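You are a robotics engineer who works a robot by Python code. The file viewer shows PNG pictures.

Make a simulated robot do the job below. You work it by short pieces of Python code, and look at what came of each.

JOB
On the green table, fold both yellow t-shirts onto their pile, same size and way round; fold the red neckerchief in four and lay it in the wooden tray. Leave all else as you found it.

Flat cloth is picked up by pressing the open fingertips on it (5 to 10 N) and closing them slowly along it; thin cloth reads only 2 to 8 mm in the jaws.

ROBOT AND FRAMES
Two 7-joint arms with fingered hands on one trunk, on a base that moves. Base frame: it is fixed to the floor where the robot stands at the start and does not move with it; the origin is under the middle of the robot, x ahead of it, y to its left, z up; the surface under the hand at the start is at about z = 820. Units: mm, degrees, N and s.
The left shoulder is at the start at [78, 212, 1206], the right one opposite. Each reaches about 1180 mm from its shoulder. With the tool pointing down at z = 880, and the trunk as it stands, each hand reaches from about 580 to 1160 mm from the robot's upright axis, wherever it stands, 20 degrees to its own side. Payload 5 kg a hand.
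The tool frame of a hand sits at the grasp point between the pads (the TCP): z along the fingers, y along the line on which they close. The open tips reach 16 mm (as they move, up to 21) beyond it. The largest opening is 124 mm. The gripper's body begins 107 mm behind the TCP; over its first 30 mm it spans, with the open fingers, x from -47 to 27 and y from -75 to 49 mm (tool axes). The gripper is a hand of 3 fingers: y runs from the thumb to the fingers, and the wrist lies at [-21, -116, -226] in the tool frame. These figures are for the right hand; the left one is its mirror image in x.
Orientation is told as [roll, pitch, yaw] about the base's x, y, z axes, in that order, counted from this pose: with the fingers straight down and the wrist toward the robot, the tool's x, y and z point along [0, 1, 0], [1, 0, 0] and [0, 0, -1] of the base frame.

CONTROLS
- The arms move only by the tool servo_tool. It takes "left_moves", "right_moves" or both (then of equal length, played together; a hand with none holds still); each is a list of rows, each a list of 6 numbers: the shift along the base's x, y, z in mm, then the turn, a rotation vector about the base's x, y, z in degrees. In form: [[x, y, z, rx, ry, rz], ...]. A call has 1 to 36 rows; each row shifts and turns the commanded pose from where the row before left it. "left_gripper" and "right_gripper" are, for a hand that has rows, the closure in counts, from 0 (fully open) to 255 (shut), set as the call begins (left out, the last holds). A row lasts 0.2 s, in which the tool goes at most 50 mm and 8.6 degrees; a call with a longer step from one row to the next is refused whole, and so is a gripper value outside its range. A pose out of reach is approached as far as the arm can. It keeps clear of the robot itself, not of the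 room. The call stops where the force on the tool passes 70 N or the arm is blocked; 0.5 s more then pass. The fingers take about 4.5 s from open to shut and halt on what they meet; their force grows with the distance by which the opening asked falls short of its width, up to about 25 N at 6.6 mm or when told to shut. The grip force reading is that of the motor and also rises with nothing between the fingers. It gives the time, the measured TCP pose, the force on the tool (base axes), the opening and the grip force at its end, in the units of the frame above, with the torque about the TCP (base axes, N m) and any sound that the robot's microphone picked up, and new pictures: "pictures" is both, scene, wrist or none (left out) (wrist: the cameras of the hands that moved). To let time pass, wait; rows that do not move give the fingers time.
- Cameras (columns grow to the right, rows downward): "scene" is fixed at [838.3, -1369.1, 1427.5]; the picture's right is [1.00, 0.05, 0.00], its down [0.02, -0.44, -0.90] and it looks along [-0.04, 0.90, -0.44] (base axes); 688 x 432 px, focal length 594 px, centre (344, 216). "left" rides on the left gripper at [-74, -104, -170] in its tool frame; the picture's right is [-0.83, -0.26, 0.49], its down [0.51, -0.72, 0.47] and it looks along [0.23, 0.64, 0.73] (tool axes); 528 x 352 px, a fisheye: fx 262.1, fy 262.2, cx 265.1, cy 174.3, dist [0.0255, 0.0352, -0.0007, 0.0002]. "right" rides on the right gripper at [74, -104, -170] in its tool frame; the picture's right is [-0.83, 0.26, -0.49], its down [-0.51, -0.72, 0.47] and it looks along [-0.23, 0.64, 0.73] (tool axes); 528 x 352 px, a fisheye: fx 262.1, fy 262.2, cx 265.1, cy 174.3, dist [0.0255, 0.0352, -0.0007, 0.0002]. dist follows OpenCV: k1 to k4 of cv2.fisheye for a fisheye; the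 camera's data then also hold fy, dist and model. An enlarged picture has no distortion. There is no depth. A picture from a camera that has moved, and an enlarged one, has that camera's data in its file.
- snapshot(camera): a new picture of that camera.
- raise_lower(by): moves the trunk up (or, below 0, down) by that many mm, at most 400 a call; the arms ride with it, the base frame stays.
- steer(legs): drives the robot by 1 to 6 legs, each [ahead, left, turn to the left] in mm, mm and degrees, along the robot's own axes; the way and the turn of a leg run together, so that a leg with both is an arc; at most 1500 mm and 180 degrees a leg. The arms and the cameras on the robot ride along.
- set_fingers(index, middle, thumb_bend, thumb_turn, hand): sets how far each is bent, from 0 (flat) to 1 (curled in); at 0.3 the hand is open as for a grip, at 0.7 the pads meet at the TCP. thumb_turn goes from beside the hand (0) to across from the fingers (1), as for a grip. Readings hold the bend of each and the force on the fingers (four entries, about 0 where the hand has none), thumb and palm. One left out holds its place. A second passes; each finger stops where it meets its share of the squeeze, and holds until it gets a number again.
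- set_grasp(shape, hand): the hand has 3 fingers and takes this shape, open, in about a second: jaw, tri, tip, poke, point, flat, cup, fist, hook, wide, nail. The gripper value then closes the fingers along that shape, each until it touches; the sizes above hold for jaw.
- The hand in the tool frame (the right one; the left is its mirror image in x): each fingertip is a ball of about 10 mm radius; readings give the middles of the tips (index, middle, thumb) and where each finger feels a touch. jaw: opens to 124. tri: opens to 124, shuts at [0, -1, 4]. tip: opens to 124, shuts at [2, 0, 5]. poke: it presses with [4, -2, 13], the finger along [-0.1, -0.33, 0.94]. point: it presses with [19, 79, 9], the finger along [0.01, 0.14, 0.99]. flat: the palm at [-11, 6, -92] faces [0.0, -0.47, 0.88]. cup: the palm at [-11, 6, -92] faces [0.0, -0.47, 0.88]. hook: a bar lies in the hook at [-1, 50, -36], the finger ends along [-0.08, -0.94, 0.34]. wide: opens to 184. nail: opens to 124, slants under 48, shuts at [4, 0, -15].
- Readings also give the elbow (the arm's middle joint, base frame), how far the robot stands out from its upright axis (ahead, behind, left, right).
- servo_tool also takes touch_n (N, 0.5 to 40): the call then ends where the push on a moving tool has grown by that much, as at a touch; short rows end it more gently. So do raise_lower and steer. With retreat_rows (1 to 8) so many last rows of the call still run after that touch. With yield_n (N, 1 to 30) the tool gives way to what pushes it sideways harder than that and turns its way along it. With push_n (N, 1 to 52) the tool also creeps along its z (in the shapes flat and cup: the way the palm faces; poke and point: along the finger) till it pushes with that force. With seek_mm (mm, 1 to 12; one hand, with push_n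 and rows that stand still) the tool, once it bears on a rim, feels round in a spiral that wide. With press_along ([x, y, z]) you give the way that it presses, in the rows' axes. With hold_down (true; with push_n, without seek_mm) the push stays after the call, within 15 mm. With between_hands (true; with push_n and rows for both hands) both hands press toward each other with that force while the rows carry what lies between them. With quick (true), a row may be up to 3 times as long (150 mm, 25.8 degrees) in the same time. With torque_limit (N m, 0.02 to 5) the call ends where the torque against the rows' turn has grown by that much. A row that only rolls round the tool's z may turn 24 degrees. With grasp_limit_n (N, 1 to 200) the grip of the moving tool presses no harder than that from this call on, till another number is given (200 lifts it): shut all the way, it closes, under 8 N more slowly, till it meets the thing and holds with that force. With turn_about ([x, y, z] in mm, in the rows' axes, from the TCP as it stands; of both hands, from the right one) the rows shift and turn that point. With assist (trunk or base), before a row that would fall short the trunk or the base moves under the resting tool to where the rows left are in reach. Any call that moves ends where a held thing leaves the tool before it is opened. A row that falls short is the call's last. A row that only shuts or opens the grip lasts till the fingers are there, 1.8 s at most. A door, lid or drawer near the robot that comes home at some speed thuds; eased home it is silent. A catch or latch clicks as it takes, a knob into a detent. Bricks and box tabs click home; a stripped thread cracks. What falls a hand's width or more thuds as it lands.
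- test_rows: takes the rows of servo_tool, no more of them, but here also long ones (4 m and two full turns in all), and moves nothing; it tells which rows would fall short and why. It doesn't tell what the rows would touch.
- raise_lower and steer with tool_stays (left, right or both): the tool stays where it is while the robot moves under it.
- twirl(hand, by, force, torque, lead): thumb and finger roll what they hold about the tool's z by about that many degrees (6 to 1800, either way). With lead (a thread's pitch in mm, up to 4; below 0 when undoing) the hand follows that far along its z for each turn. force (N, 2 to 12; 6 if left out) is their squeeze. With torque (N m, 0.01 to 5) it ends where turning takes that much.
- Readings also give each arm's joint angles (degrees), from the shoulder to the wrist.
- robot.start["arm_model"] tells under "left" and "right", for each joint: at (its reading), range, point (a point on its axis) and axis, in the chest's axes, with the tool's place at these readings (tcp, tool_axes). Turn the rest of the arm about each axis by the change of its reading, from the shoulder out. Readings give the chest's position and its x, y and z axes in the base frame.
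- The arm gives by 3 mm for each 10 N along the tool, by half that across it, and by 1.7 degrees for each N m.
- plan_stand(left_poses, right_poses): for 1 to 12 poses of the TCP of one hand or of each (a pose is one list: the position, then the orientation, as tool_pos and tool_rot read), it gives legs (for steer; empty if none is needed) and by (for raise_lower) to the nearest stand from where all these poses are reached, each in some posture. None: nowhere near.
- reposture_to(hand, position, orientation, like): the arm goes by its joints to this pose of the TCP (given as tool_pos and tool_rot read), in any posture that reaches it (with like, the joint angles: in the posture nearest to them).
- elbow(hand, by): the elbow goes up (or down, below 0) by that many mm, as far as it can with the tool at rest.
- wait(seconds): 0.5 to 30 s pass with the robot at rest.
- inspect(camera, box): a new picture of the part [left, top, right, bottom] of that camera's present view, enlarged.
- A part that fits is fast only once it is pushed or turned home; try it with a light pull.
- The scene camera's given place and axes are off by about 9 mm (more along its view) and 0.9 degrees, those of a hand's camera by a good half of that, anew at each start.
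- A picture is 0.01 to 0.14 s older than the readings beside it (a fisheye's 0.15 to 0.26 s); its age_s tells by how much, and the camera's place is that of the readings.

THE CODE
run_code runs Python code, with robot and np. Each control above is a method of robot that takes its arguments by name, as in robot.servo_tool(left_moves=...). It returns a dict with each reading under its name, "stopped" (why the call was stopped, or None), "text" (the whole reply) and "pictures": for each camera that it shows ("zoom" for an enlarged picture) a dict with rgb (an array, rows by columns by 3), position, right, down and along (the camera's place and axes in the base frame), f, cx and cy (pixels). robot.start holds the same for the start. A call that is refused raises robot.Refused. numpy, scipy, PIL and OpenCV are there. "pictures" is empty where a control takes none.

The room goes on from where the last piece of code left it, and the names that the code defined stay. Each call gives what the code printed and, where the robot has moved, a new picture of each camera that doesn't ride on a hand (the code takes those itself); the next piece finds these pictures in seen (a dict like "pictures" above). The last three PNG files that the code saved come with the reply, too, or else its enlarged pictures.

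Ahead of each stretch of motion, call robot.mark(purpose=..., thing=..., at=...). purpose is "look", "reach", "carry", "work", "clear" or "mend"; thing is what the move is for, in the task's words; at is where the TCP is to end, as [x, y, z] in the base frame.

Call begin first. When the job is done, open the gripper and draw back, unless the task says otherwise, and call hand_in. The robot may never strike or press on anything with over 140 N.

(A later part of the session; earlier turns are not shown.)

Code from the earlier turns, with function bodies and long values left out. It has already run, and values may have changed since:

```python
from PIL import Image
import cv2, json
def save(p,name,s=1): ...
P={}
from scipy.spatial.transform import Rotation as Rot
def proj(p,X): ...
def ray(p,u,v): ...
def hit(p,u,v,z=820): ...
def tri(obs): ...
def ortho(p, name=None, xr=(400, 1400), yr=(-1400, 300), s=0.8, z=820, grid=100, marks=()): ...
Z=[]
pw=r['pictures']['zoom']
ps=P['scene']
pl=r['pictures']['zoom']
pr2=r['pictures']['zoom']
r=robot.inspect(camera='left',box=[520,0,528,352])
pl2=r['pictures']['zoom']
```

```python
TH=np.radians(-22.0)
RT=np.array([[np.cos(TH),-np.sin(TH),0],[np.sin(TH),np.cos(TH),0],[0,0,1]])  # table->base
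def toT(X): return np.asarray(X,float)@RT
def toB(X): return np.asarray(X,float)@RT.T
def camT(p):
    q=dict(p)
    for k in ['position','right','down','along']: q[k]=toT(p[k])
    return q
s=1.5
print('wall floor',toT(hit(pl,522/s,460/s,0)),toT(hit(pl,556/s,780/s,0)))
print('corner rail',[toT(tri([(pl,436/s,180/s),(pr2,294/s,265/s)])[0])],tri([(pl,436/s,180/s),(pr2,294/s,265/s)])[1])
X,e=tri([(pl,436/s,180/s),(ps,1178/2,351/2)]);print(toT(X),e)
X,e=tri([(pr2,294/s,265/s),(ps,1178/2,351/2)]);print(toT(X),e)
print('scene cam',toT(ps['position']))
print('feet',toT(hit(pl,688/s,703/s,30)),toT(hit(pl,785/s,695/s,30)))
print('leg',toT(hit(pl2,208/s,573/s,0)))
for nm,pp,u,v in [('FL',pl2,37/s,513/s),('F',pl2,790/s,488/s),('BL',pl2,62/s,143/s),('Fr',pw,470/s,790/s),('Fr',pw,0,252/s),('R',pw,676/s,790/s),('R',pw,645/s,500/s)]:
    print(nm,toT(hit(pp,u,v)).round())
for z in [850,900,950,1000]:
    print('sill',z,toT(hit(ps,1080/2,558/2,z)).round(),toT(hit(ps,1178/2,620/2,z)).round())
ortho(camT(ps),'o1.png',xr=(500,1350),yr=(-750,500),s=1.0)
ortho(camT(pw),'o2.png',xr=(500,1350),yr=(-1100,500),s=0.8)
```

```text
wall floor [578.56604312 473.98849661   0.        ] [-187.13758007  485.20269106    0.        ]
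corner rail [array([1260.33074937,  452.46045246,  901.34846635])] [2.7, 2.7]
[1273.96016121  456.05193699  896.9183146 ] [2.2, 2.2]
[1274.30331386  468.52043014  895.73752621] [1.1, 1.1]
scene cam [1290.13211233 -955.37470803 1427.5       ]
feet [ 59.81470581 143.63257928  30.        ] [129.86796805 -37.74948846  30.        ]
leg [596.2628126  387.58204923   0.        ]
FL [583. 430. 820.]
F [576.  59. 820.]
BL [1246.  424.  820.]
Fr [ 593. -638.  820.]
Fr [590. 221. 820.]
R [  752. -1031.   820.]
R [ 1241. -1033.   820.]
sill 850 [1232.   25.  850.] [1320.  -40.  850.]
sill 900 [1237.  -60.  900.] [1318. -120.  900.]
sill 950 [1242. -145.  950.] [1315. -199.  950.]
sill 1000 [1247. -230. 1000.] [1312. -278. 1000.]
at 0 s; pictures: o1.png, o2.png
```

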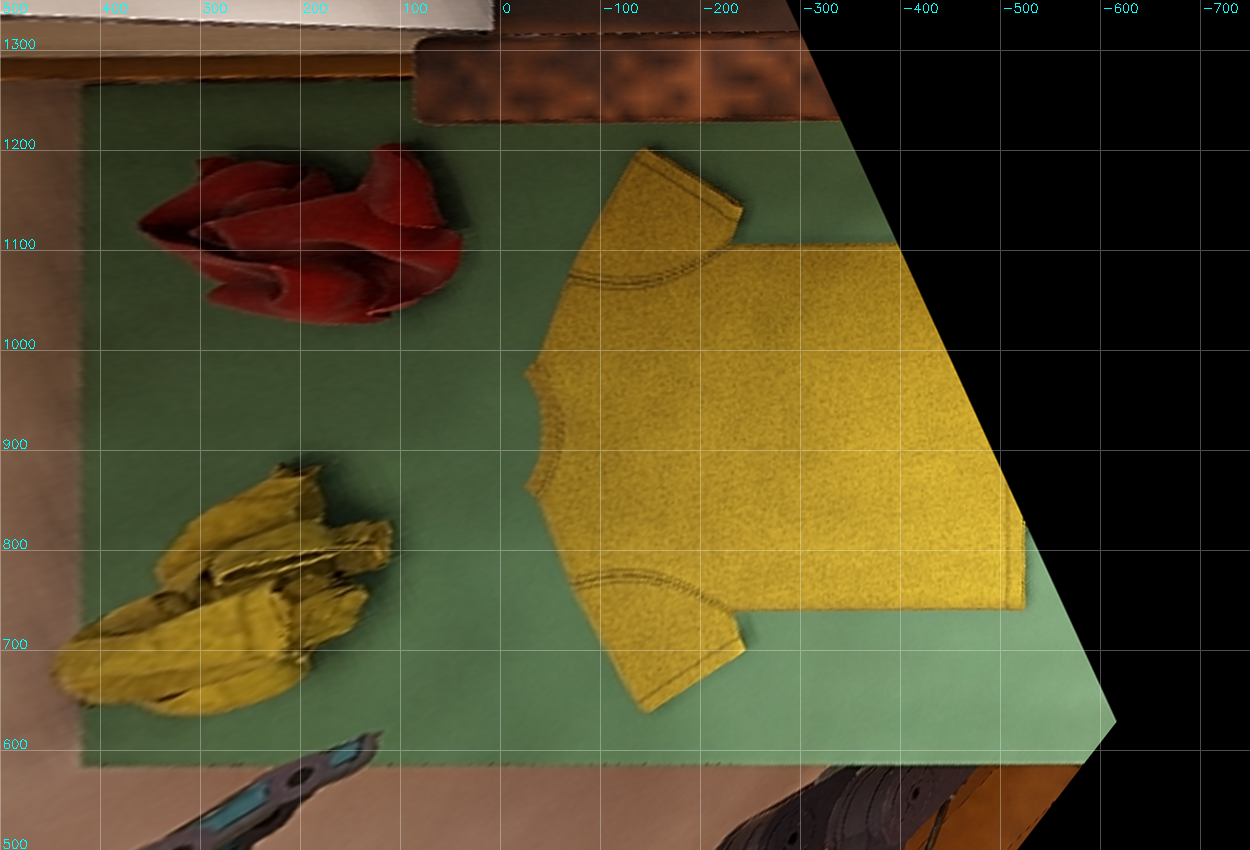

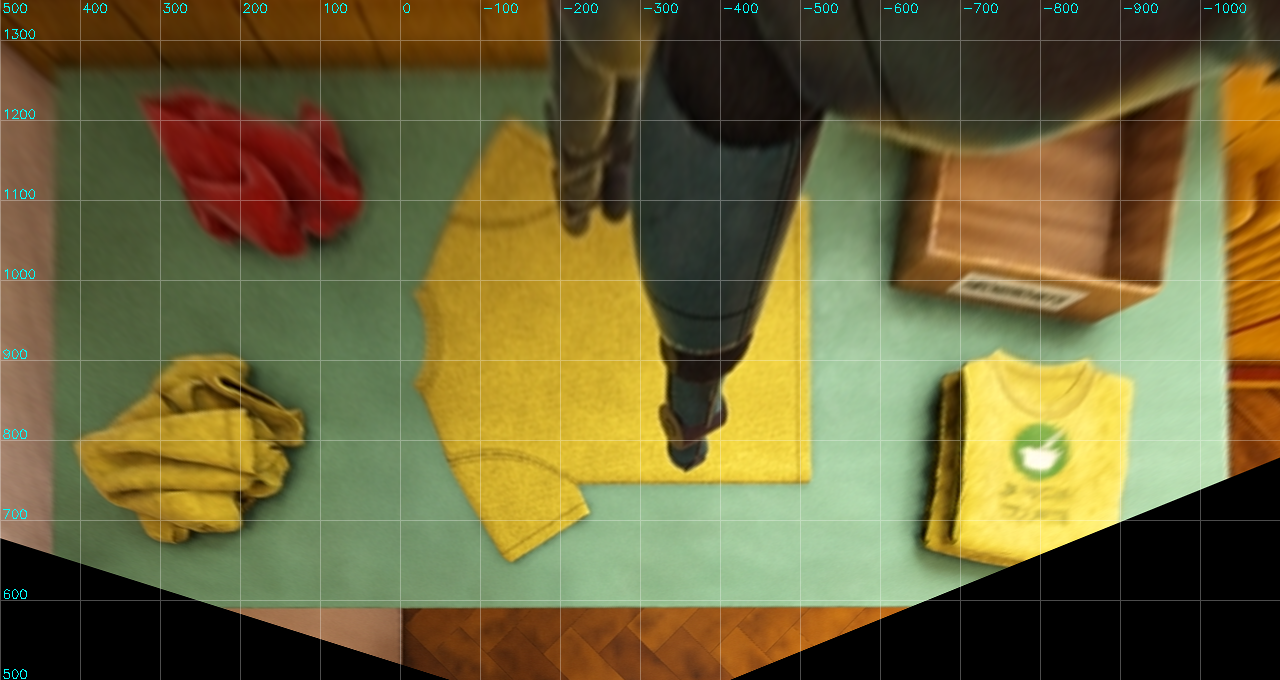

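```python
from scipy.optimize import least_squares
AM=robot.start['arm_model']
R0=np.array([[0,1,0],[1,0,0],[0,0,-1.]]).T
def rpy2R(rpy): return Rot.from_euler('xyz',rpy,degrees=True).as_matrix()@R0
def R2rpy(R): return Rot.from_matrix(R@R0.T).as_euler('xyz',degrees=True)
def fk(h,q):
    m=AM[h]; R=np.eye(3); t=np.zeros(3); pts=[]
    for i in range(7):
        a=np.array(m['axis'][i]); a/=np.linalg.norm(a); p=np.array(m['point'][i])
        pts.append(R@p+t)
        Ri=Rot.from_rotvec(a*np.radians(q[i]-m['at'][i])).as_matrix()
        t=R@(p-Ri@p)+t; R=R@Ri
    return R@np.array(m['tcp'])+t, R@np.array(m['tool_axes']).T, np.array(pts)
S=robot.start
def chest(S): return np.array(S['chest position']),np.array(S['chest axes']).T
cp,cR=chest(S)
for h in ['left','right']:
    p,R,pts=fk(h,S[h+'_joint angles']); print(cR@p+cp,R2rpy(cR@R),(pts@cR.T+cp).round())
def poseB(pT,rpyT):
    R=RT@rpy2R(rpyT); return list(map(float,toB(pT)))+list(map(float,R2rpy(R)))
L=[poseB([690,-170,822],[0,0,0]),poseB([1160,-170,822],[0,0,0]),poseB([930,-170,980],[0,0,0])]
Rr=[poseB([750,-495,822],[0,0,0]),poseB([1100,-495,822],[0,0,0])]
r=robot.plan_stand(left_poses=L,right_poses=Rr); print(r['text'])
```

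```text
[681.24715666 121.35369691 935.80722513] [-0.03398404  0.27944695 -0.36134482] [[  78.  128. 1206.]
 [  78.  212. 1206.]
 [ 147.  234. 1082.]
 [ 337.  278.  807.]
 [ 432.  235.  909.]
 [ 567.  144. 1162.]
 [ 600.  143. 1118.]]
[ 626.84641304 -548.45954312 1048.94103979] [ 0.02127067  0.57579904 -0.28248182] [[  78. -128. 1206.]
 [  78. -212. 1206.]
 [  76. -354. 1186.]
 [ 105. -688. 1150.]
 [ 245. -673. 1190.]
 [ 513. -569. 1276.]
 [ 546. -570. 1231.]]
legs: [[450.0, -150.0, 0.0]]
by: 0.0
at 0 s; pictures: scene
```

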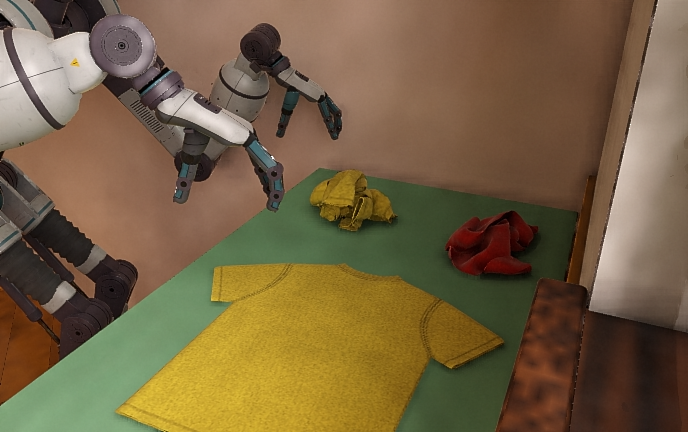

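```python
def ik(h,pC,RC,q0,w=0.02):
    lo=np.array(AM[h]['range'])[:,0]+1; hi=np.array(AM[h]['range'])[:,1]-1
    q0=np.clip(np.array(q0,float),lo+0.01,hi-0.01)
    def res(q):
        p,R,_=fk(h,q)
        return np.r_[p-pC,Rot.from_matrix(R@RC.T).as_rotvec(degrees=True)*3,w*(q-q0)]
    s=least_squares(res,q0,bounds=(lo,hi),max_nfev=60)
    return s.x,np.linalg.norm(s.fun[:3]),np.linalg.norm(s.fun[3:6])/3
qn=[58,25,-15,100,7,-90,19]
def chk(h,pT,rpy,stand,dz=0,q0=None):
    # stand=(a,b), facing table
    c=np.array([stand[0]+61,stand[1],1215.7+dz])
    q,ep,er=ik(h,cR.T@(np.array(pT)-c),cR.T@rpy2R(rpy),qn if q0 is None else q0)
    pts=fk(h,q)[2]@cR.T+c
    return q.round(),round(ep,1),round(er,1),pts[3].round()
for st in [(60,-320),(120,-320)]:
  for dz in [0,80]:
    print(st,dz)
    for h,p in [('left',[690,-170,822]),('left',[1160,-170,822]),('left',[830,-170,980]),('left',[700,-170,900]),('right',[750,-495,822]),('right',[1100,-495,822])]:
        print('  ',h,p,chk(h,p,[0,0,0],st,dz))
```

```text
(60, -320) 0
   left [690, -170, 822] (array([  44.,   20.,  -18.,  129.,   10., -100.,   26.]), np.float64(0.0), np.float64(0.0), array([282.,  41., 773.]))
   left [1160, -170, 822] (array([102.,  -0., -15.,  17.,  11., -52.,   6.]), np.float64(0.1), np.float64(0.0), array([ 604., -120., 1091.]))
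   left [830, -170, 980] (array([  70.,   14.,  -16.,  112.,   15., -110.,   22.]), np.float64(0.0), np.float64(0.0), array([464.,  -1., 871.]))
   left [700, -170, 900] (array([  52.,   18.,  -17.,  130.,   13., -110.,   26.]), np.float64(0.0), np.float64(0.0), array([347.,  29., 796.]))
   right [750, -495, 822] (array([ 48.,  20., -16., 120.,  13., -97.,  23.]), np.float64(0.0), np.float64(0.0), array([ 317., -685.,  788.]))
   right [1100, -495, 822] (array([ 86.,   7., -17.,  51.,  13., -68.,  10.]), np.float64(0.0), np.float64(0.0), array([ 553., -576.,  968.]))
(60, -320) 80
   left [690, -170, 822] (array([ 37.,  20., -19., 124.,   7., -89.,  27.]), np.float64(0.0), np.float64(0.0), array([234.,  46., 842.]))
   left [1160, -170, 822] (array([101.,   0., -38.,   9.,  31., -39.,   9.]), np.float64(6.9), np.float64(2.4), array([ 601., -129., 1160.]))
   left [830, -170, 980] (array([  62.,   15.,  -17.,  111.,   13., -102.,   22.]), np.float64(0.0), np.float64(0.0), array([419.,   7., 914.]))
   left [700, -170, 900] (array([  45.,   19.,  -18.,  127.,   10., -100.,   26.]), np.float64(0.0), np.float64(0.0), array([288.,  39., 855.]))
   right [750, -495, 822] (array([ 43.,  20., -17., 116.,  10., -87.,  24.]), np.float64(0.0), np.float64(0.0), array([ 275., -687.,  853.]))
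   right [1100, -495, 822] (array([ 84.,   6., -18.,  44.,  12., -60.,   9.]), np.float64(0.0), np.float64(0.0), array([ 544., -568., 1033.]))
(120, -320) 0
   left [690, -170, 822] (array([  38.,   21.,  -18.,  136.,    9., -102.,   28.]), np.float64(0.0), np.float64(0.0), array([298.,  52., 765.]))
   left [1160, -170, 822] (array([ 86.,   5., -18.,  51.,  11., -68.,  11.]), np.float64(0.0), np.float64(0.0), array([614., -77., 969.]))
   left [830, -170, 980] (array([  66.,   18.,  -18.,  121.,   18., -114.,   26.]), np.float64(0.0), np.float64(0.0), array([501.,  26., 859.]))
   left [700, -170, 900] (array([  48.,   19.,  -17.,  138.,   13., -114.,   27.]), np.float64(0.0), np.float64(0.0), array([373.,  36., 783.]))
   right [750, -495, 822] (array([ 43.,  21., -15., 129.,  13., -99.,  25.]), np.float64(0.0), np.float64(0.0), array([ 334., -697.,  776.]))
   right [1100, -495, 822] (array([ 77.,  10., -18.,  68.,  13., -76.,  13.]), np.float64(0.0), np.float64(0.0), array([ 571., -602.,  912.]))
(120, -320) 80
   left [690, -170, 822] (array([ 31.,  22., -19., 131.,   5., -90.,  29.]), np.float64(0.0), np.float64(0.0), array([244.,  60., 839.]))
   left [1160, -170, 822] (array([ 84.,   5., -20.,  44.,  11., -60.,  12.]), np.float64(0.0), np.float64(0.0), array([ 606.,  -82., 1035.]))
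   left [830, -170, 980] (array([  58.,   17.,  -17.,  120.,   13., -106.,   24.]), np.float64(0.0), np.float64(0.0), array([446.,  18., 895.]))
   left [700, -170, 900] (array([  39.,   21.,  -18.,  135.,    9., -102.,   28.]), np.float64(0.0), np.float64(0.0), array([304.,  51., 846.]))
   right [750, -495, 822] (array([ 36.,  22., -17., 124.,   9., -88.,  26.]), np.float64(0.0), np.float64(0.0), array([ 286., -701.,  845.]))
   right [1100, -495, 822] (array([ 74.,   9., -18.,  63.,  12., -68.,  13.]), np.float64(0.0), np.float64(0.0), array([ 555., -597.,  972.]))
at 0 s; pictures: none, as the robot has not moved
```

```python
ST={'r':robot.start}
def upd(r):
    ST['r']=r; return r
def pos(h): return toT(ST['r'][h+'_tool_pos'])
def ori(h): return RT.T@rpy2R(ST['r'][h+'_tool_rot'])
def show(r=None,hands=('left','right')):
    r=r or ST['r']
    print('t',r.get('time'),'stopped:',r.get('stopped'))
    for h in hands:
        if h+'_tool_pos' not in r: continue
        print(' ',h,toT(r[h+'_tool_pos']).round(1),R2rpy(RT.T@rpy2R(r[h+'_tool_rot'])).round(1),'F',toT(r[h+'_contact_force']).round(1),'w',r[h+'_grip_width'],'gf',r[h+'_grip_force'],'ff',r[h+'_finger forces'],'q',np.round(r[h+'_joint angles']),'el',toT(r[h+'_elbow']).round())
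def stand():
    x,y,hd=ST['r']['robot x, y, heading']; return np.r_[toT([x,y,0])[:2],hd+22]
def leg_to(a,b,hdT=0):
    x,y,hd=ST['r']['robot x, y, heading']
    d=toB([a,b,0])[:2]-np.array([x,y]); c,s=np.cos(np.radians(hd)),np.sin(np.radians(hd))
    d=np.array([c*d[0]+s*d[1],-s*d[0]+c*d[1]]); th=np.radians(hdT-22-hd)
    if abs(th)>1e-4:
        V=np.array([[np.sin(th),-(1-np.cos(th))],[1-np.cos(th),np.sin(th)]])/th; d=np.linalg.solve(V,d)
    return [float(d[0]),float(d[1]),float(np.degrees(th))]
def mark(purpose,thing,pT): robot.mark(purpose=purpose,thing=thing,at=[float(v) for v in toB(pT)])
mark('reach','flat yellow t-shirt',[690,-170,900])
r=upd(robot.raise_lower(by=80)); show(); print(r['chest position'],r['chest axes'],r['trunk travel left (down, up)'])
```

```text
t 1.6 stopped: None
  left [ 586.   367.8 1014.1] [ 0.   0.4 21.7] F [-0.3 -0.4  0.2] w 123.7 gf 0.0 ff [0.0, 0.0, 0.0, 0.1, 0.1, 0.1] q [  52.    7.  -14.  121.    6. -112.   17.] el [199. 365. 892.]
  right [ 787.  -273.5 1128. ] [ 0.   0.8 21.7] F [-0.1  0.2  0.1] w 123.7 gf 0.1 ff [0.0, 0.1, 0.0, 0.0, 0.1, 0.1] q [ 31.  84.   4. 111.  76. -71.  22.] el [ 351. -599. 1245.]
[40.2, -0.3, 1297.6] [[0.9248, 0.0001, -0.3805], [-0.0001, 1.0, 0.0002], [0.3805, -0.0001, 0.9248]] [-481.0, 83.0]
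at 2 s; pictures: scene
```

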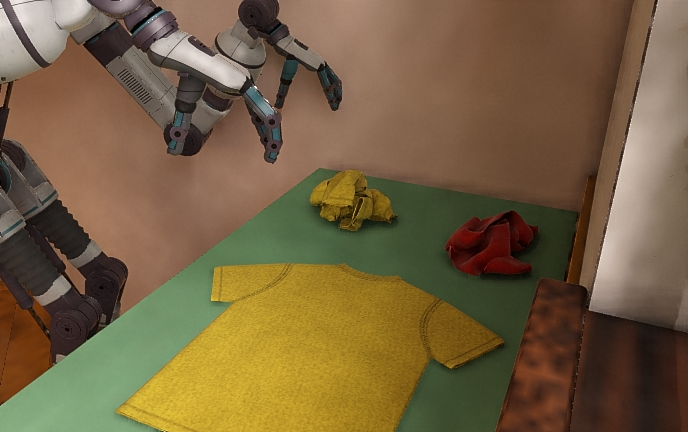

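```python
lg=leg_to(150,-320); print(lg)
r=upd(robot.steer(legs=[lg])); show(); print(stand(),r['stands out'])
def snap(c,box=None):
    if box is None: p=robot.snapshot(camera=c)['pictures'][c]
    else: p=robot.inspect(camera=c,box=[int(v) for v in box])['pictures']['zoom']
    return camT(p)
pR=snap('right'); pL=snap('left'); save(pR,'r.png',2); save(pL,'l.png',2)
pRw=snap('right',[0,0,528,352]); save(pRw,'rw.png',1.5)
```

```text
[87.3807845284335, -346.1626045864831, -22.0]
t 5.4 stopped: None
  left [ 832.6 -204.6 1015.6] [-0.   0.3 -0.4] F [-0.4  0.1  0. ] w 123.7 gf 0.0 ff [0.1, 0.1, 0.0, 0.1, 0.0, 0.0] q [  52.    7.  -14.  121.    6. -112.   17.] el [473. -63. 893.]
  right [ 777.9 -874.8 1129.8] [-0.1  0.6 -0.3] F [ 0.1 -0.1  0. ] w 123.7 gf 0.1 ff [0.0, 0.2, 0.1, 0.0, 0.0, 0.0] q [ 31.  84.   4. 111.  76. -71.  22.] el [  252. -1014.  1245.]
[ 1.54447216e+02 -3.27813144e+02 -2.00000000e-01] [780.0, 260.0, 340.0, 770.0]
at 5 s; pictures: scene, r.png, l.png, rw.png
```

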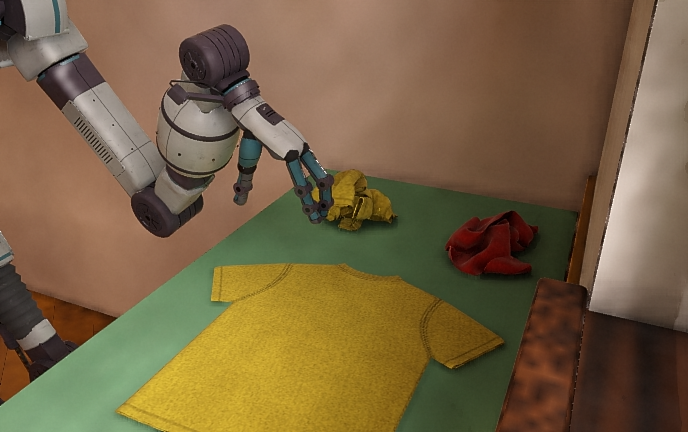

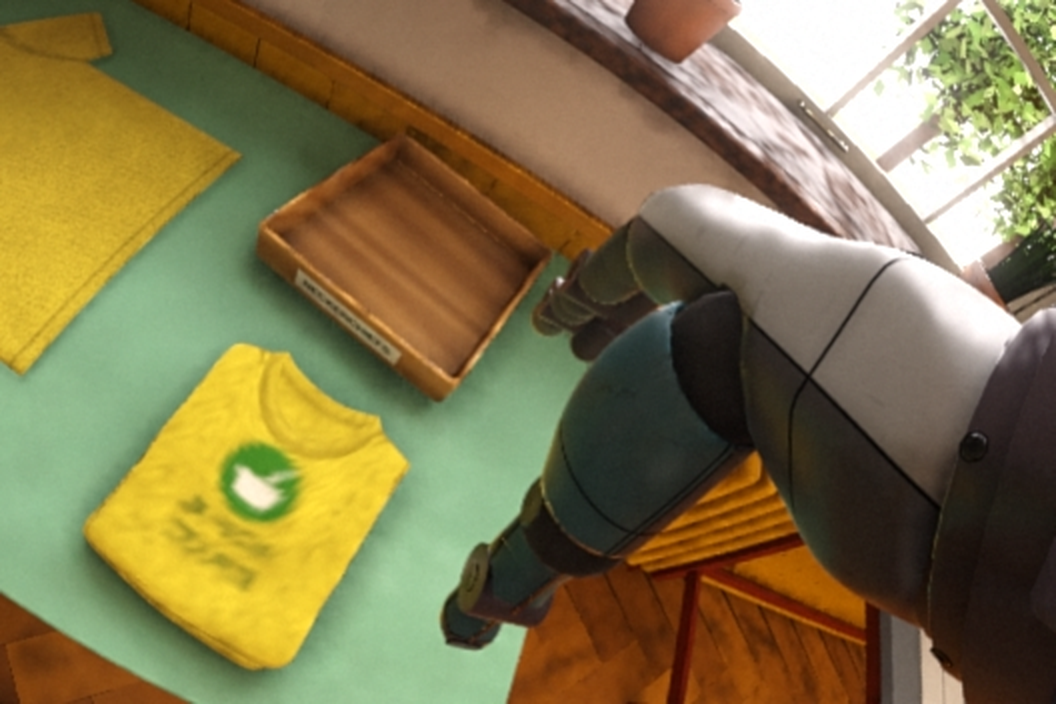

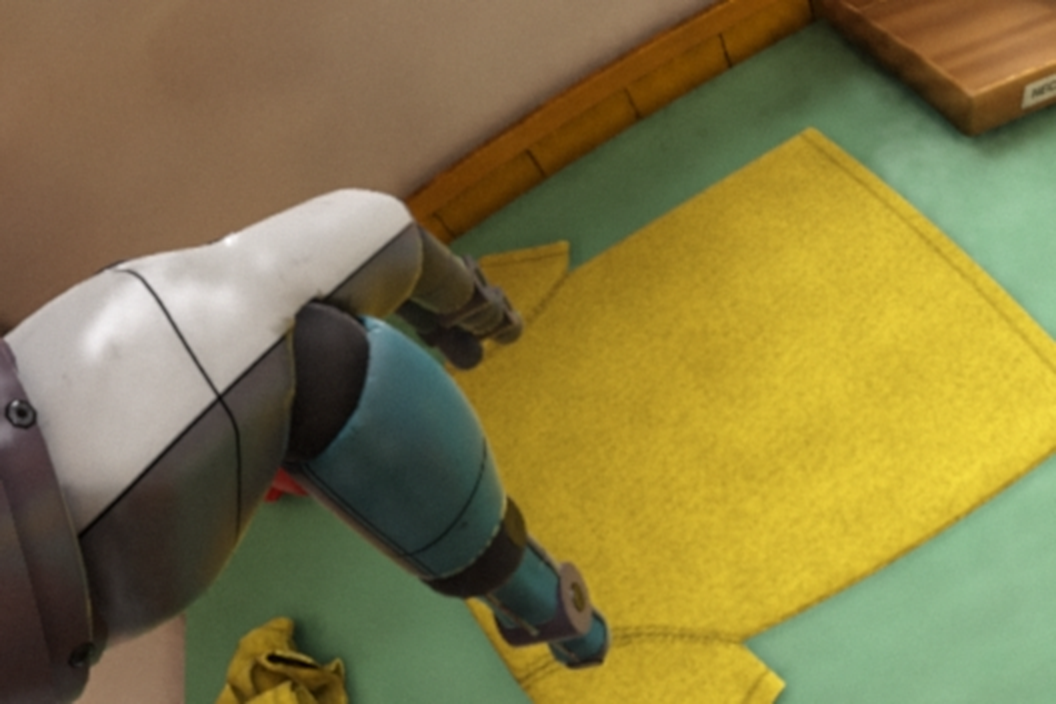

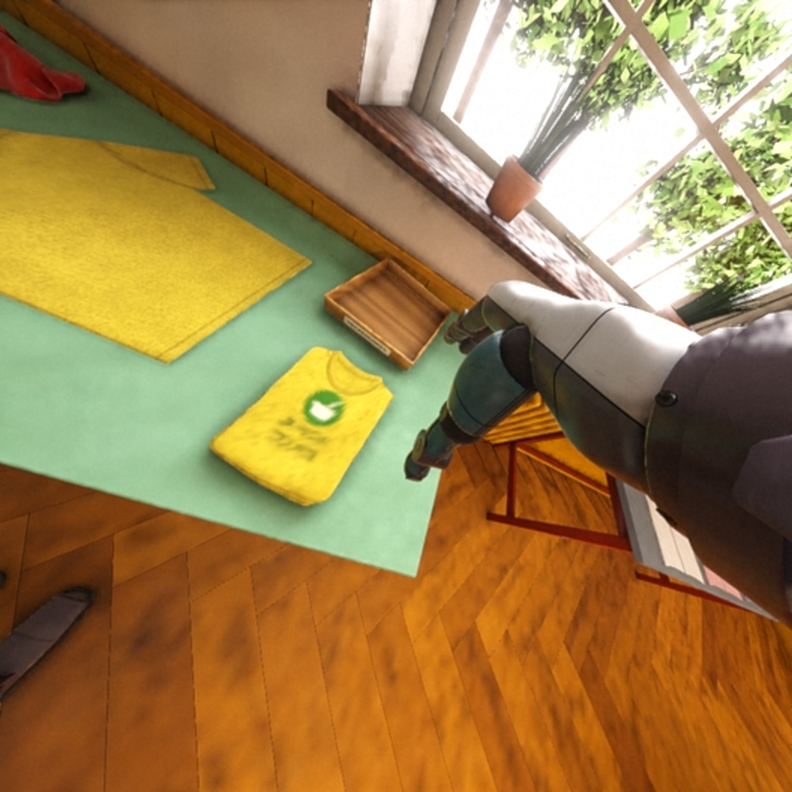

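```python
pRz=snap('right',[30,160,215,345]); save(pRz,'z1.png',2)
pLw=snap('left',[440,0,528,352]); 
pLw2=snap('left',[0,0,528,352]); save(pLw2,'z2.png',1.5)
Z2=camT(Z[2]); Z0=camT(Z[0])
# collar tips seen in both views
print(tri([(Z0,244/1.5,466/1.5),(pR,286/2,352/2)]), tri([(Z0,331/1.5,576/1.5),(pR,379/2,417/2)]))
print('tray',tri([(Z0,397/1.5,537/1.5),(pR,455/2,385/2)]), tri([(Z0,205/1.5,272/1.5),(pR,264/2,230/2)]))
print('hem',tri([(Z2,155/1.5,504/1.5),(pR,22/2,374/2)]), tri([(Z2,272/1.5,222/1.5),(pR,241/2,156/2),(pL,809/2,127/2)]))
print('sill',tri([(pRw,331/1.5,90/1.5),(camT(ps),1080/2,558/2)]))
ortho(pRz,'o1.png',xr=(600,950),yr=(-950,-600),s=2.5,z=850,grid=50)
```

```text
(array([ 900.8775616 , -718.17712686,  843.55804489]), [3.3, 3.3]) (array([ 892.46305061, -826.27686703,  841.87955243]), [2.7, 2.7])
tray (array([ 955.21045075, -877.56715637,  861.62215689]), [2.2, 2.2]) (array([1002.21880296, -623.92686195,  857.10539343]), [1.6, 1.6])
hem (array([ 751.47759984, -514.48158861,  817.05782423]), [2.9, 2.9]) (array([1106.62306739, -515.6730001 ,  818.94899305]), [5.7, 3.1, 6.4])
sill (array([1259.82552996, -446.91447905, 1126.08178348]), [1.7, 1.7])
at 5 s; pictures: z1.png, z2.png, o1.png
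```

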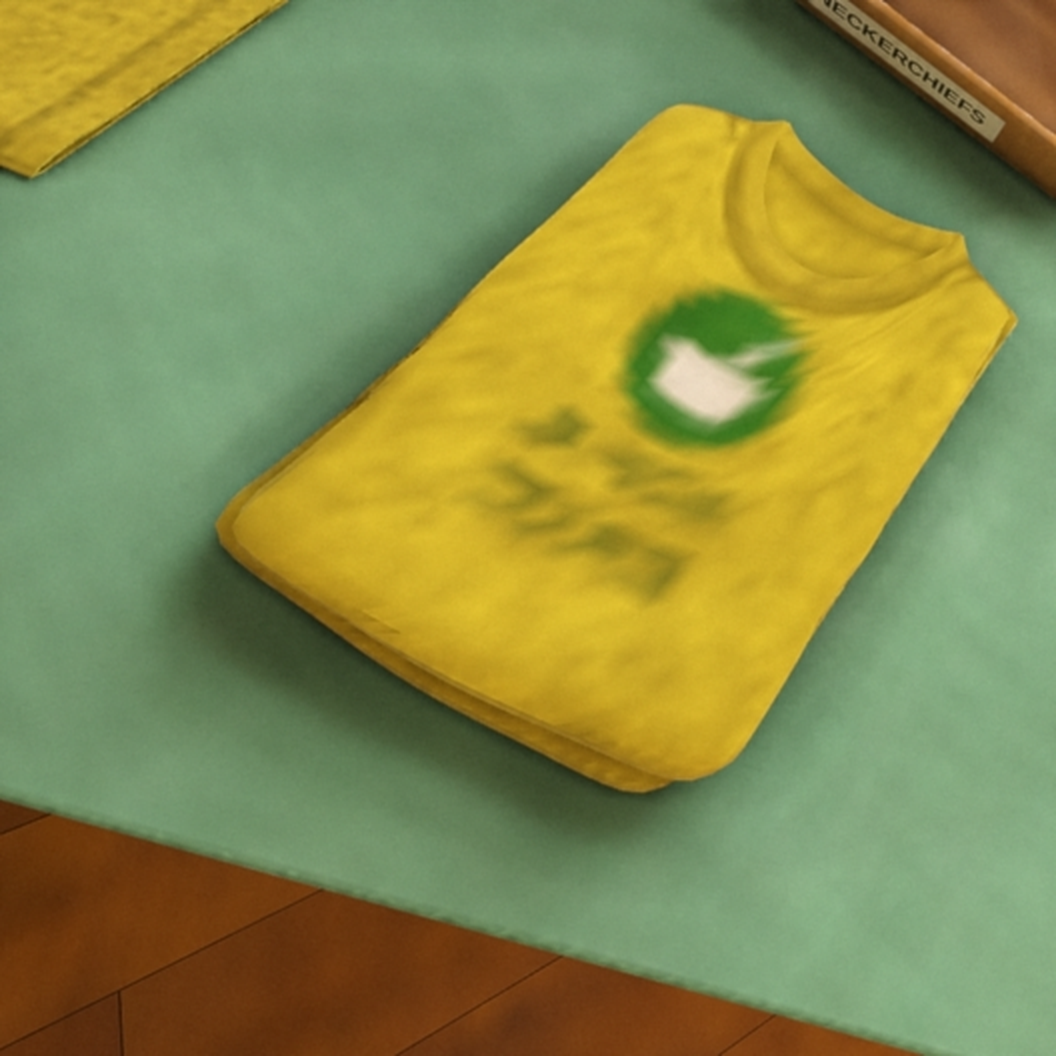

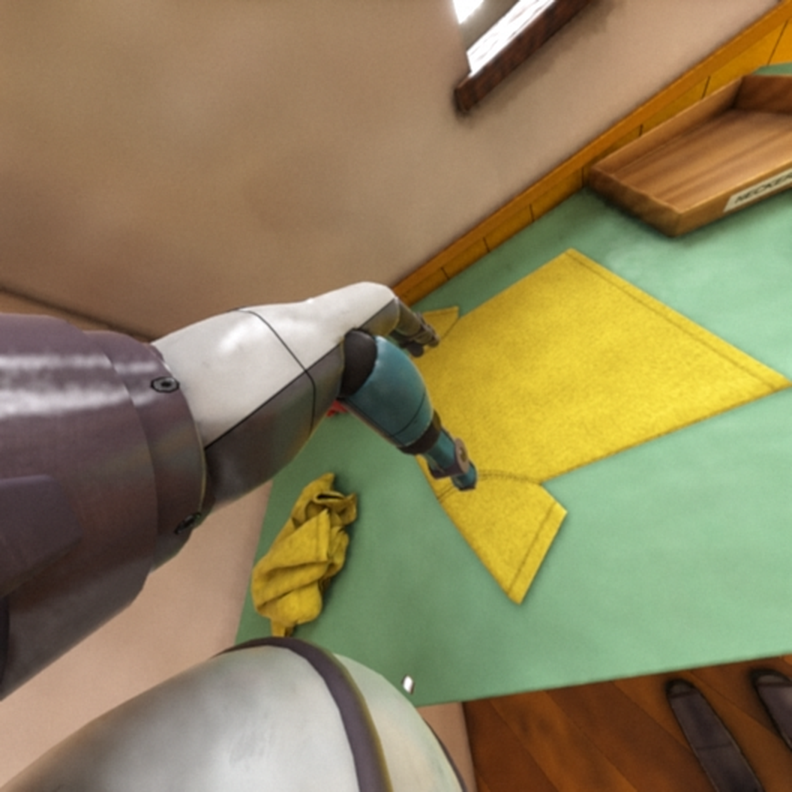

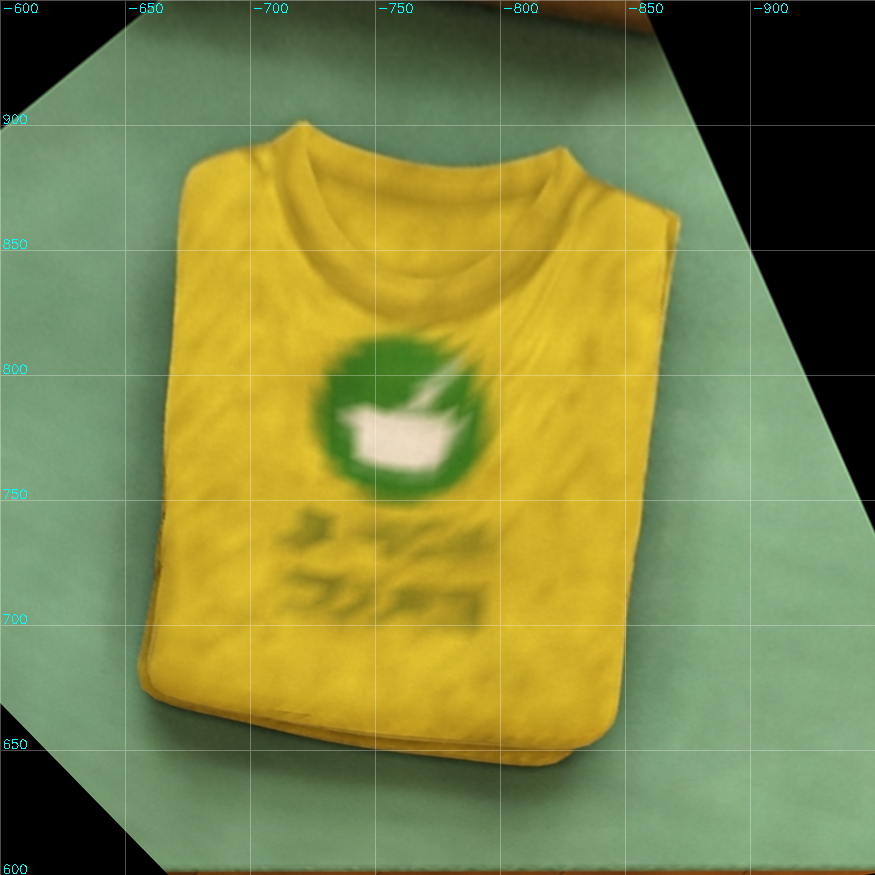

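```python
from scipy.interpolate import PchipInterpolator, CubicSpline
from scipy.spatial.transform import Slerp
def asR(o): 
    o=np.asarray(o,float); return o if o.shape==(3,3) else rpy2R(o)
def dense(h,wps,M=400):
    ps_=[pos(h)]; Rs=[ori(h)]
    for w in wps:
        w=list(w)
        if len(w)==2: ps_.append(np.array(w[0],float)); Rs.append(asR(w[1]) if w[1] is not None else Rs[-1])
        else: ps_.append(np.array(w[:3],float)); Rs.append(asR(w[3:6]) if len(w)>3 else Rs[-1])
    return np.array(ps_),Rot.from_matrix(np.array(Rs))
def plan(left=None,right=None,step=40,astep=7,n=None,smooth=True,ease=True):
    H={h:dense(h,w) for h,w in (('left',left),('right',right)) if w is not None}
    K=len(next(iter(H.values()))[0])
    assert all(len(v[0])==K for v in H.values())
    seg=np.full(K-1,1e-3)
    for p,R in H.values():
        seg=np.maximum(seg,np.linalg.norm(np.diff(p,axis=0),axis=1)/step)
        seg=np.maximum(seg,np.degrees((R[1:]*R[:-1].inv()).magnitude())/astep)
    t=np.r_[0,np.cumsum(seg)]
    N=n or max(1,int(np.ceil(t[-1]*(1.15 if ease else 1))))
    while True:
        u=np.linspace(0,1,N+1)
        if ease and N>3:
            v=np.ones(N); v[0]=v[-1]=0.5; u=np.r_[0,np.cumsum(v)]/v.sum()
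        tt=np.clip(u*t[-1],0,t[-1]); out={}; ok=True
        for h,(p,R) in H.items():
            pp=PchipInterpolator(t,p,axis=0)(tt) if smooth else np.stack([np.interp(tt,t,p[:,i]) for i in range(3)],1)
            RR=Slerp(t,R)(tt)
            d=toB(np.diff(pp,axis=0)); rv=toB((RR[1:]*RR[:-1].inv()).as_rotvec(degrees=True))
            if np.linalg.norm(d,axis=1).max()>49.5 or np.linalg.norm(rv,axis=1).max()>8.5: ok=False
            out[h+'_moves']=np.c_[d,rv].round(3).tolist()
        if ok: return out
        N+=1
def go(left=None,right=None,lg=None,rg=None,step=40,astep=7,n=None,smooth=True,ease=True,hold=0,quiet=False,**kw):
    rows=plan(left,right,step,astep,n,smooth,ease)
    for k in rows: rows[k]+= [[0]*6]*hold
    N=len(next(iter(rows.values())))
    nch=int(np.ceil(N/36)); edges=np.linspace(0,N,nch+1).round().astype(int)
    for i in range(nch):
        a={k:v[edges[i]:edges[i+1]] for k,v in rows.items()}
        if i==0:
            if lg is not None: a['left_gripper']=int(lg)
            if rg is not None: a['right_gripper']=int(rg)
        r=upd(robot.servo_tool(**a,**kw))
        if r['stopped']: break
    if not quiet or r['stopped']: show(hands=[k[:-6] for k in rows])
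    return r
def test(left=None,right=None,**kw):
    rows=plan(left,right,**kw); 
    if len(next(iter(rows.values())))>36: print('long',len(next(iter(rows.values())))); rows=plan(left,right,n=36,ease=False) 
    print(robot.test_rows(**rows)['text'])
def tips(h):
    return (np.array(ST['r'][h+'_fingertips'])@ori(h).T+pos(h)).round(1)
Lw=[[720,-160,930,0,0,0],[688,-150,865,0,0,0]]
Rw=[[778,-600,980,0,0,0],[782,-492,865,0,0,0]]
test(Lw,Rw)
mark('reach','flat yellow t-shirt: near sleeve and hem corner',Lw[-1][:3])
r=go(Lw,Rw,lg=175,rg=175)
print(r['left_fingertips'],r['right_fingertips'],tips('left'),tips('right'))
pR=snap('right'); pL=snap('left'); save(pR,'r.png',2); save(pL,'l.png',2)
```

```text
every row is in reach
left fingertips at the last pose, as now bent (base frame): [[644.0, -433.0, 861.0], [653.0, -409.0, 860.0], [515.0, -371.0, 863.0]]
right fingertips at the last pose, as now bent (base frame): [[609.0, -768.0, 860.0], [601.0, -792.0, 859.0], [473.0, -723.0, 863.0]]
t 8.6 stopped: None
  left [ 687.9 -151.7  865.7] [-0.1  0.2  0.2] F [-0.2 -0.1 -0.3] w 39.1 gf 0.1 ff [0.0, 0.0, 0.1, 0.0, 0.0, 0.0] q [ 23.  21. -14. 136.   8. -96.  25.] el [253.  49. 842.]
  right [ 781.4 -493.1  864.9] [-0.1  0.1  0.2] F [ 0.2 -0.1 -0.1] w 38.9 gf 0.0 ff [0.0, 0.0, 0.0, 0.0, 0.1, 0.0] q [ 48.  42. -40. 124.  22. -86.  50.] el [ 394. -842.  968.]
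[[-8.3, 28.4, 5.4], [14.7, 29.5, 5.0], [-0.2, -30.4, 3.9]] [[7.0, 29.4, 5.0], [-15.1, 29.2, 4.5], [0.0, -29.9, 3.5]] [[ 716.3 -159.9  860.2]
 [ 717.3 -136.9  860.6]
 [ 657.5 -152.   861.9]] [[ 810.8 -486.   859.8]
 [ 810.7 -508.1  860.4]
 [ 751.5 -493.2  861.5]]
at 9 s; pictures: scene, r.png, l.png
```

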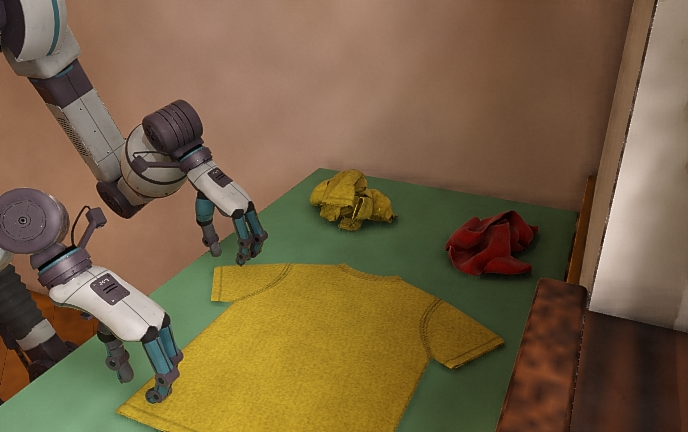

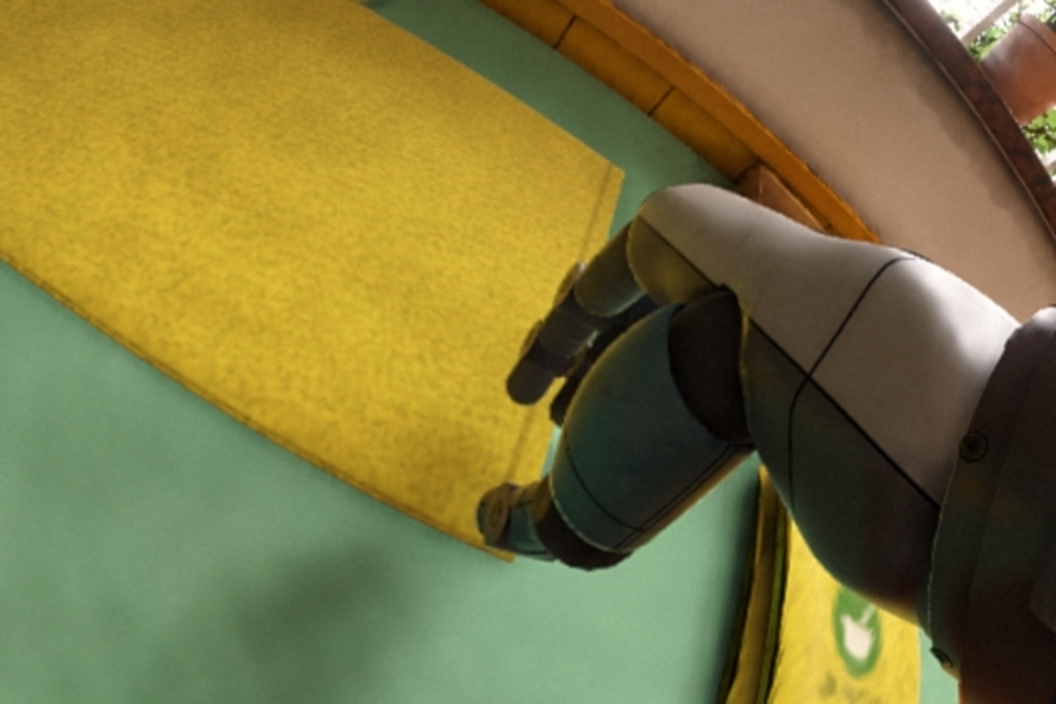

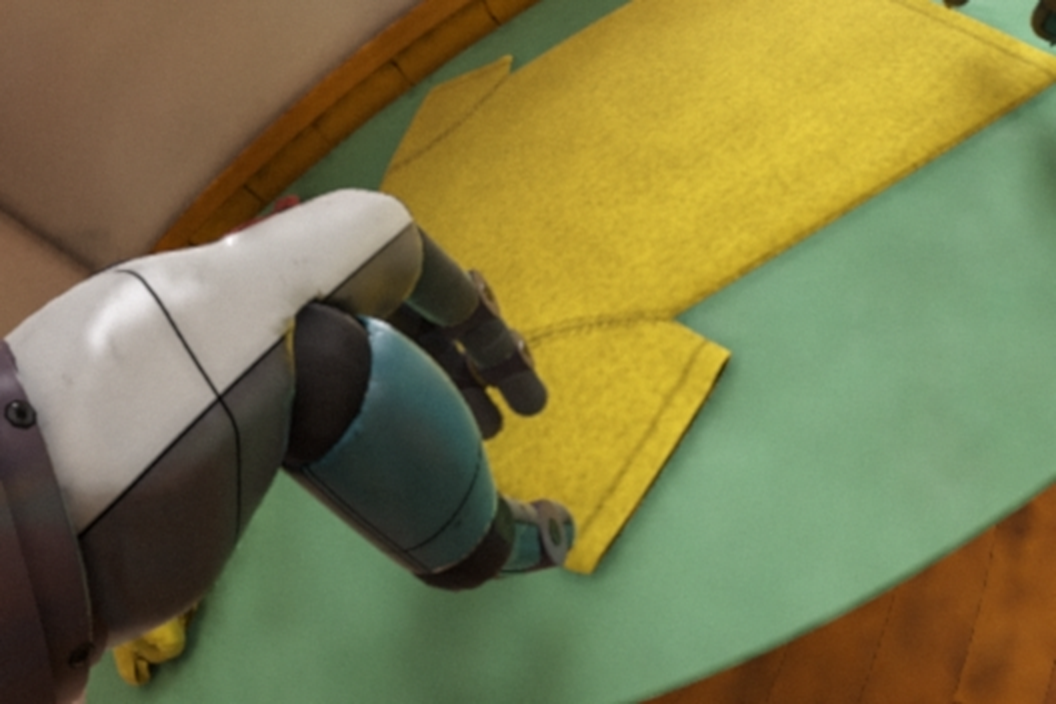

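```python
print('hem near',hit(pR,513/2,562/2,822),'hem far',hit(pR,624/2,173/2,822))
print('sleeve A',hit(pL,590/2,574/2,822),'B',hit(pL,731/2,352/2,822),'pit',hit(pL,673/2,318/2,822))
print(proj(pR,tips('right'))*2,proj(pL,tips('left'))*2)
pS=snap('scene'); 
print(proj(pS,tips('right')),proj(pS,tips('left')))
a=snap('scene',[90,320,200,430]); save(a,'z1.png'); print(proj(a,tips('right')))
b=snap('scene',[185,215,295,315]); save(b,'z2.png'); print(proj(b,tips('left')))
```

```text
hem near [ 748.78645092 -512.01681721  822.        ] hem far [1097.23047754 -510.55065541  822.        ]
sleeve A [ 642.43649219 -148.49380175  822.        ] B [ 705.45465172 -248.12929908  822.        ] pit [ 738.95329557 -233.2212021   822.        ]
[[543.09812618 394.79684255]
 [583.99315018 418.07734173]
 [521.60879555 522.38613138]] [[524.10103429 394.86099306]
 [481.01581391 417.10864197]
 [544.04984259 522.54275036]]
[[168.66267656 386.21962279]
 [157.684448   396.33633394]
 [131.17999231 376.18300454]] [[242.71964941 261.06215844]
 [249.85073053 255.41014075]
 [219.10022379 251.9067486 ]]
[[436.94279742 260.05977227]
 [393.83082217 299.78853163]
 [289.74668588 220.64554118]]
[[355.80642828 198.95182072]
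 [386.61005535 174.53719939]
 [253.77926492 159.40384394]]
at 9 s; pictures: z1.png, z2.png
```

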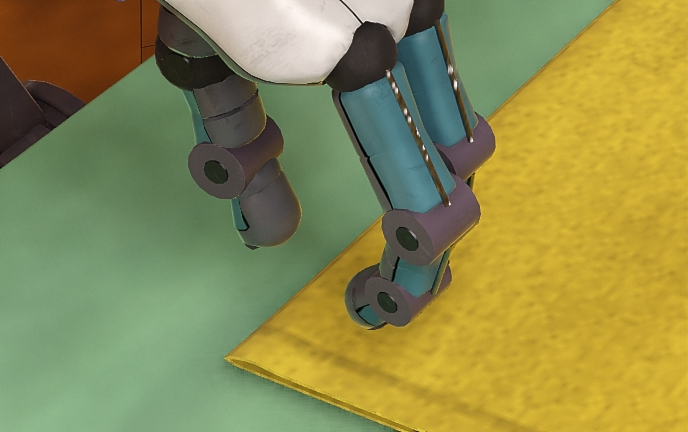

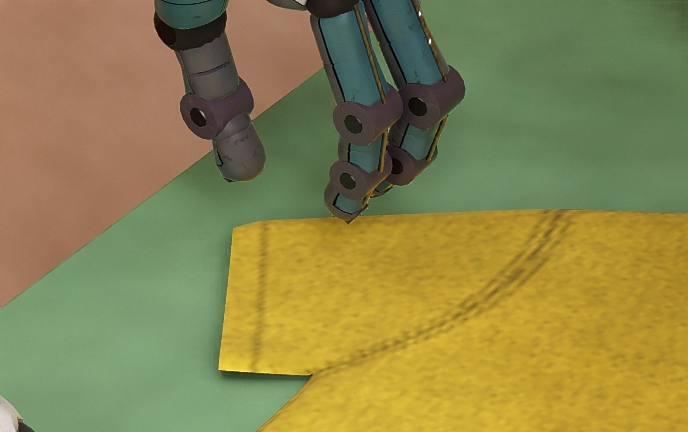

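```python
def draw_tips(p,hs,name,s=1.5):
    im=cv2.resize(p['rgb'],None,fx=s,fy=s,interpolation=cv2.INTER_CUBIC)
    for h in hs:
        for t in tips(h):
            u=proj(p,t)*s; z=(t-p['position'])@p['along']
            cv2.circle(im,(int(u[0]),int(u[1])),int(10*p['f']/z*s),(255,0,255),1)
    Image.fromarray(im).save(name)
a=snap('right',[215,170,325,290]); draw_tips(a,['right'],'z1.png'); print(a['f'])
b=snap('left',[210,170,320,290]); draw_tips(b,['left'],'z2.png')
```

```text
1070.3
at 9 s; pictures: z1.png, z2.png
```

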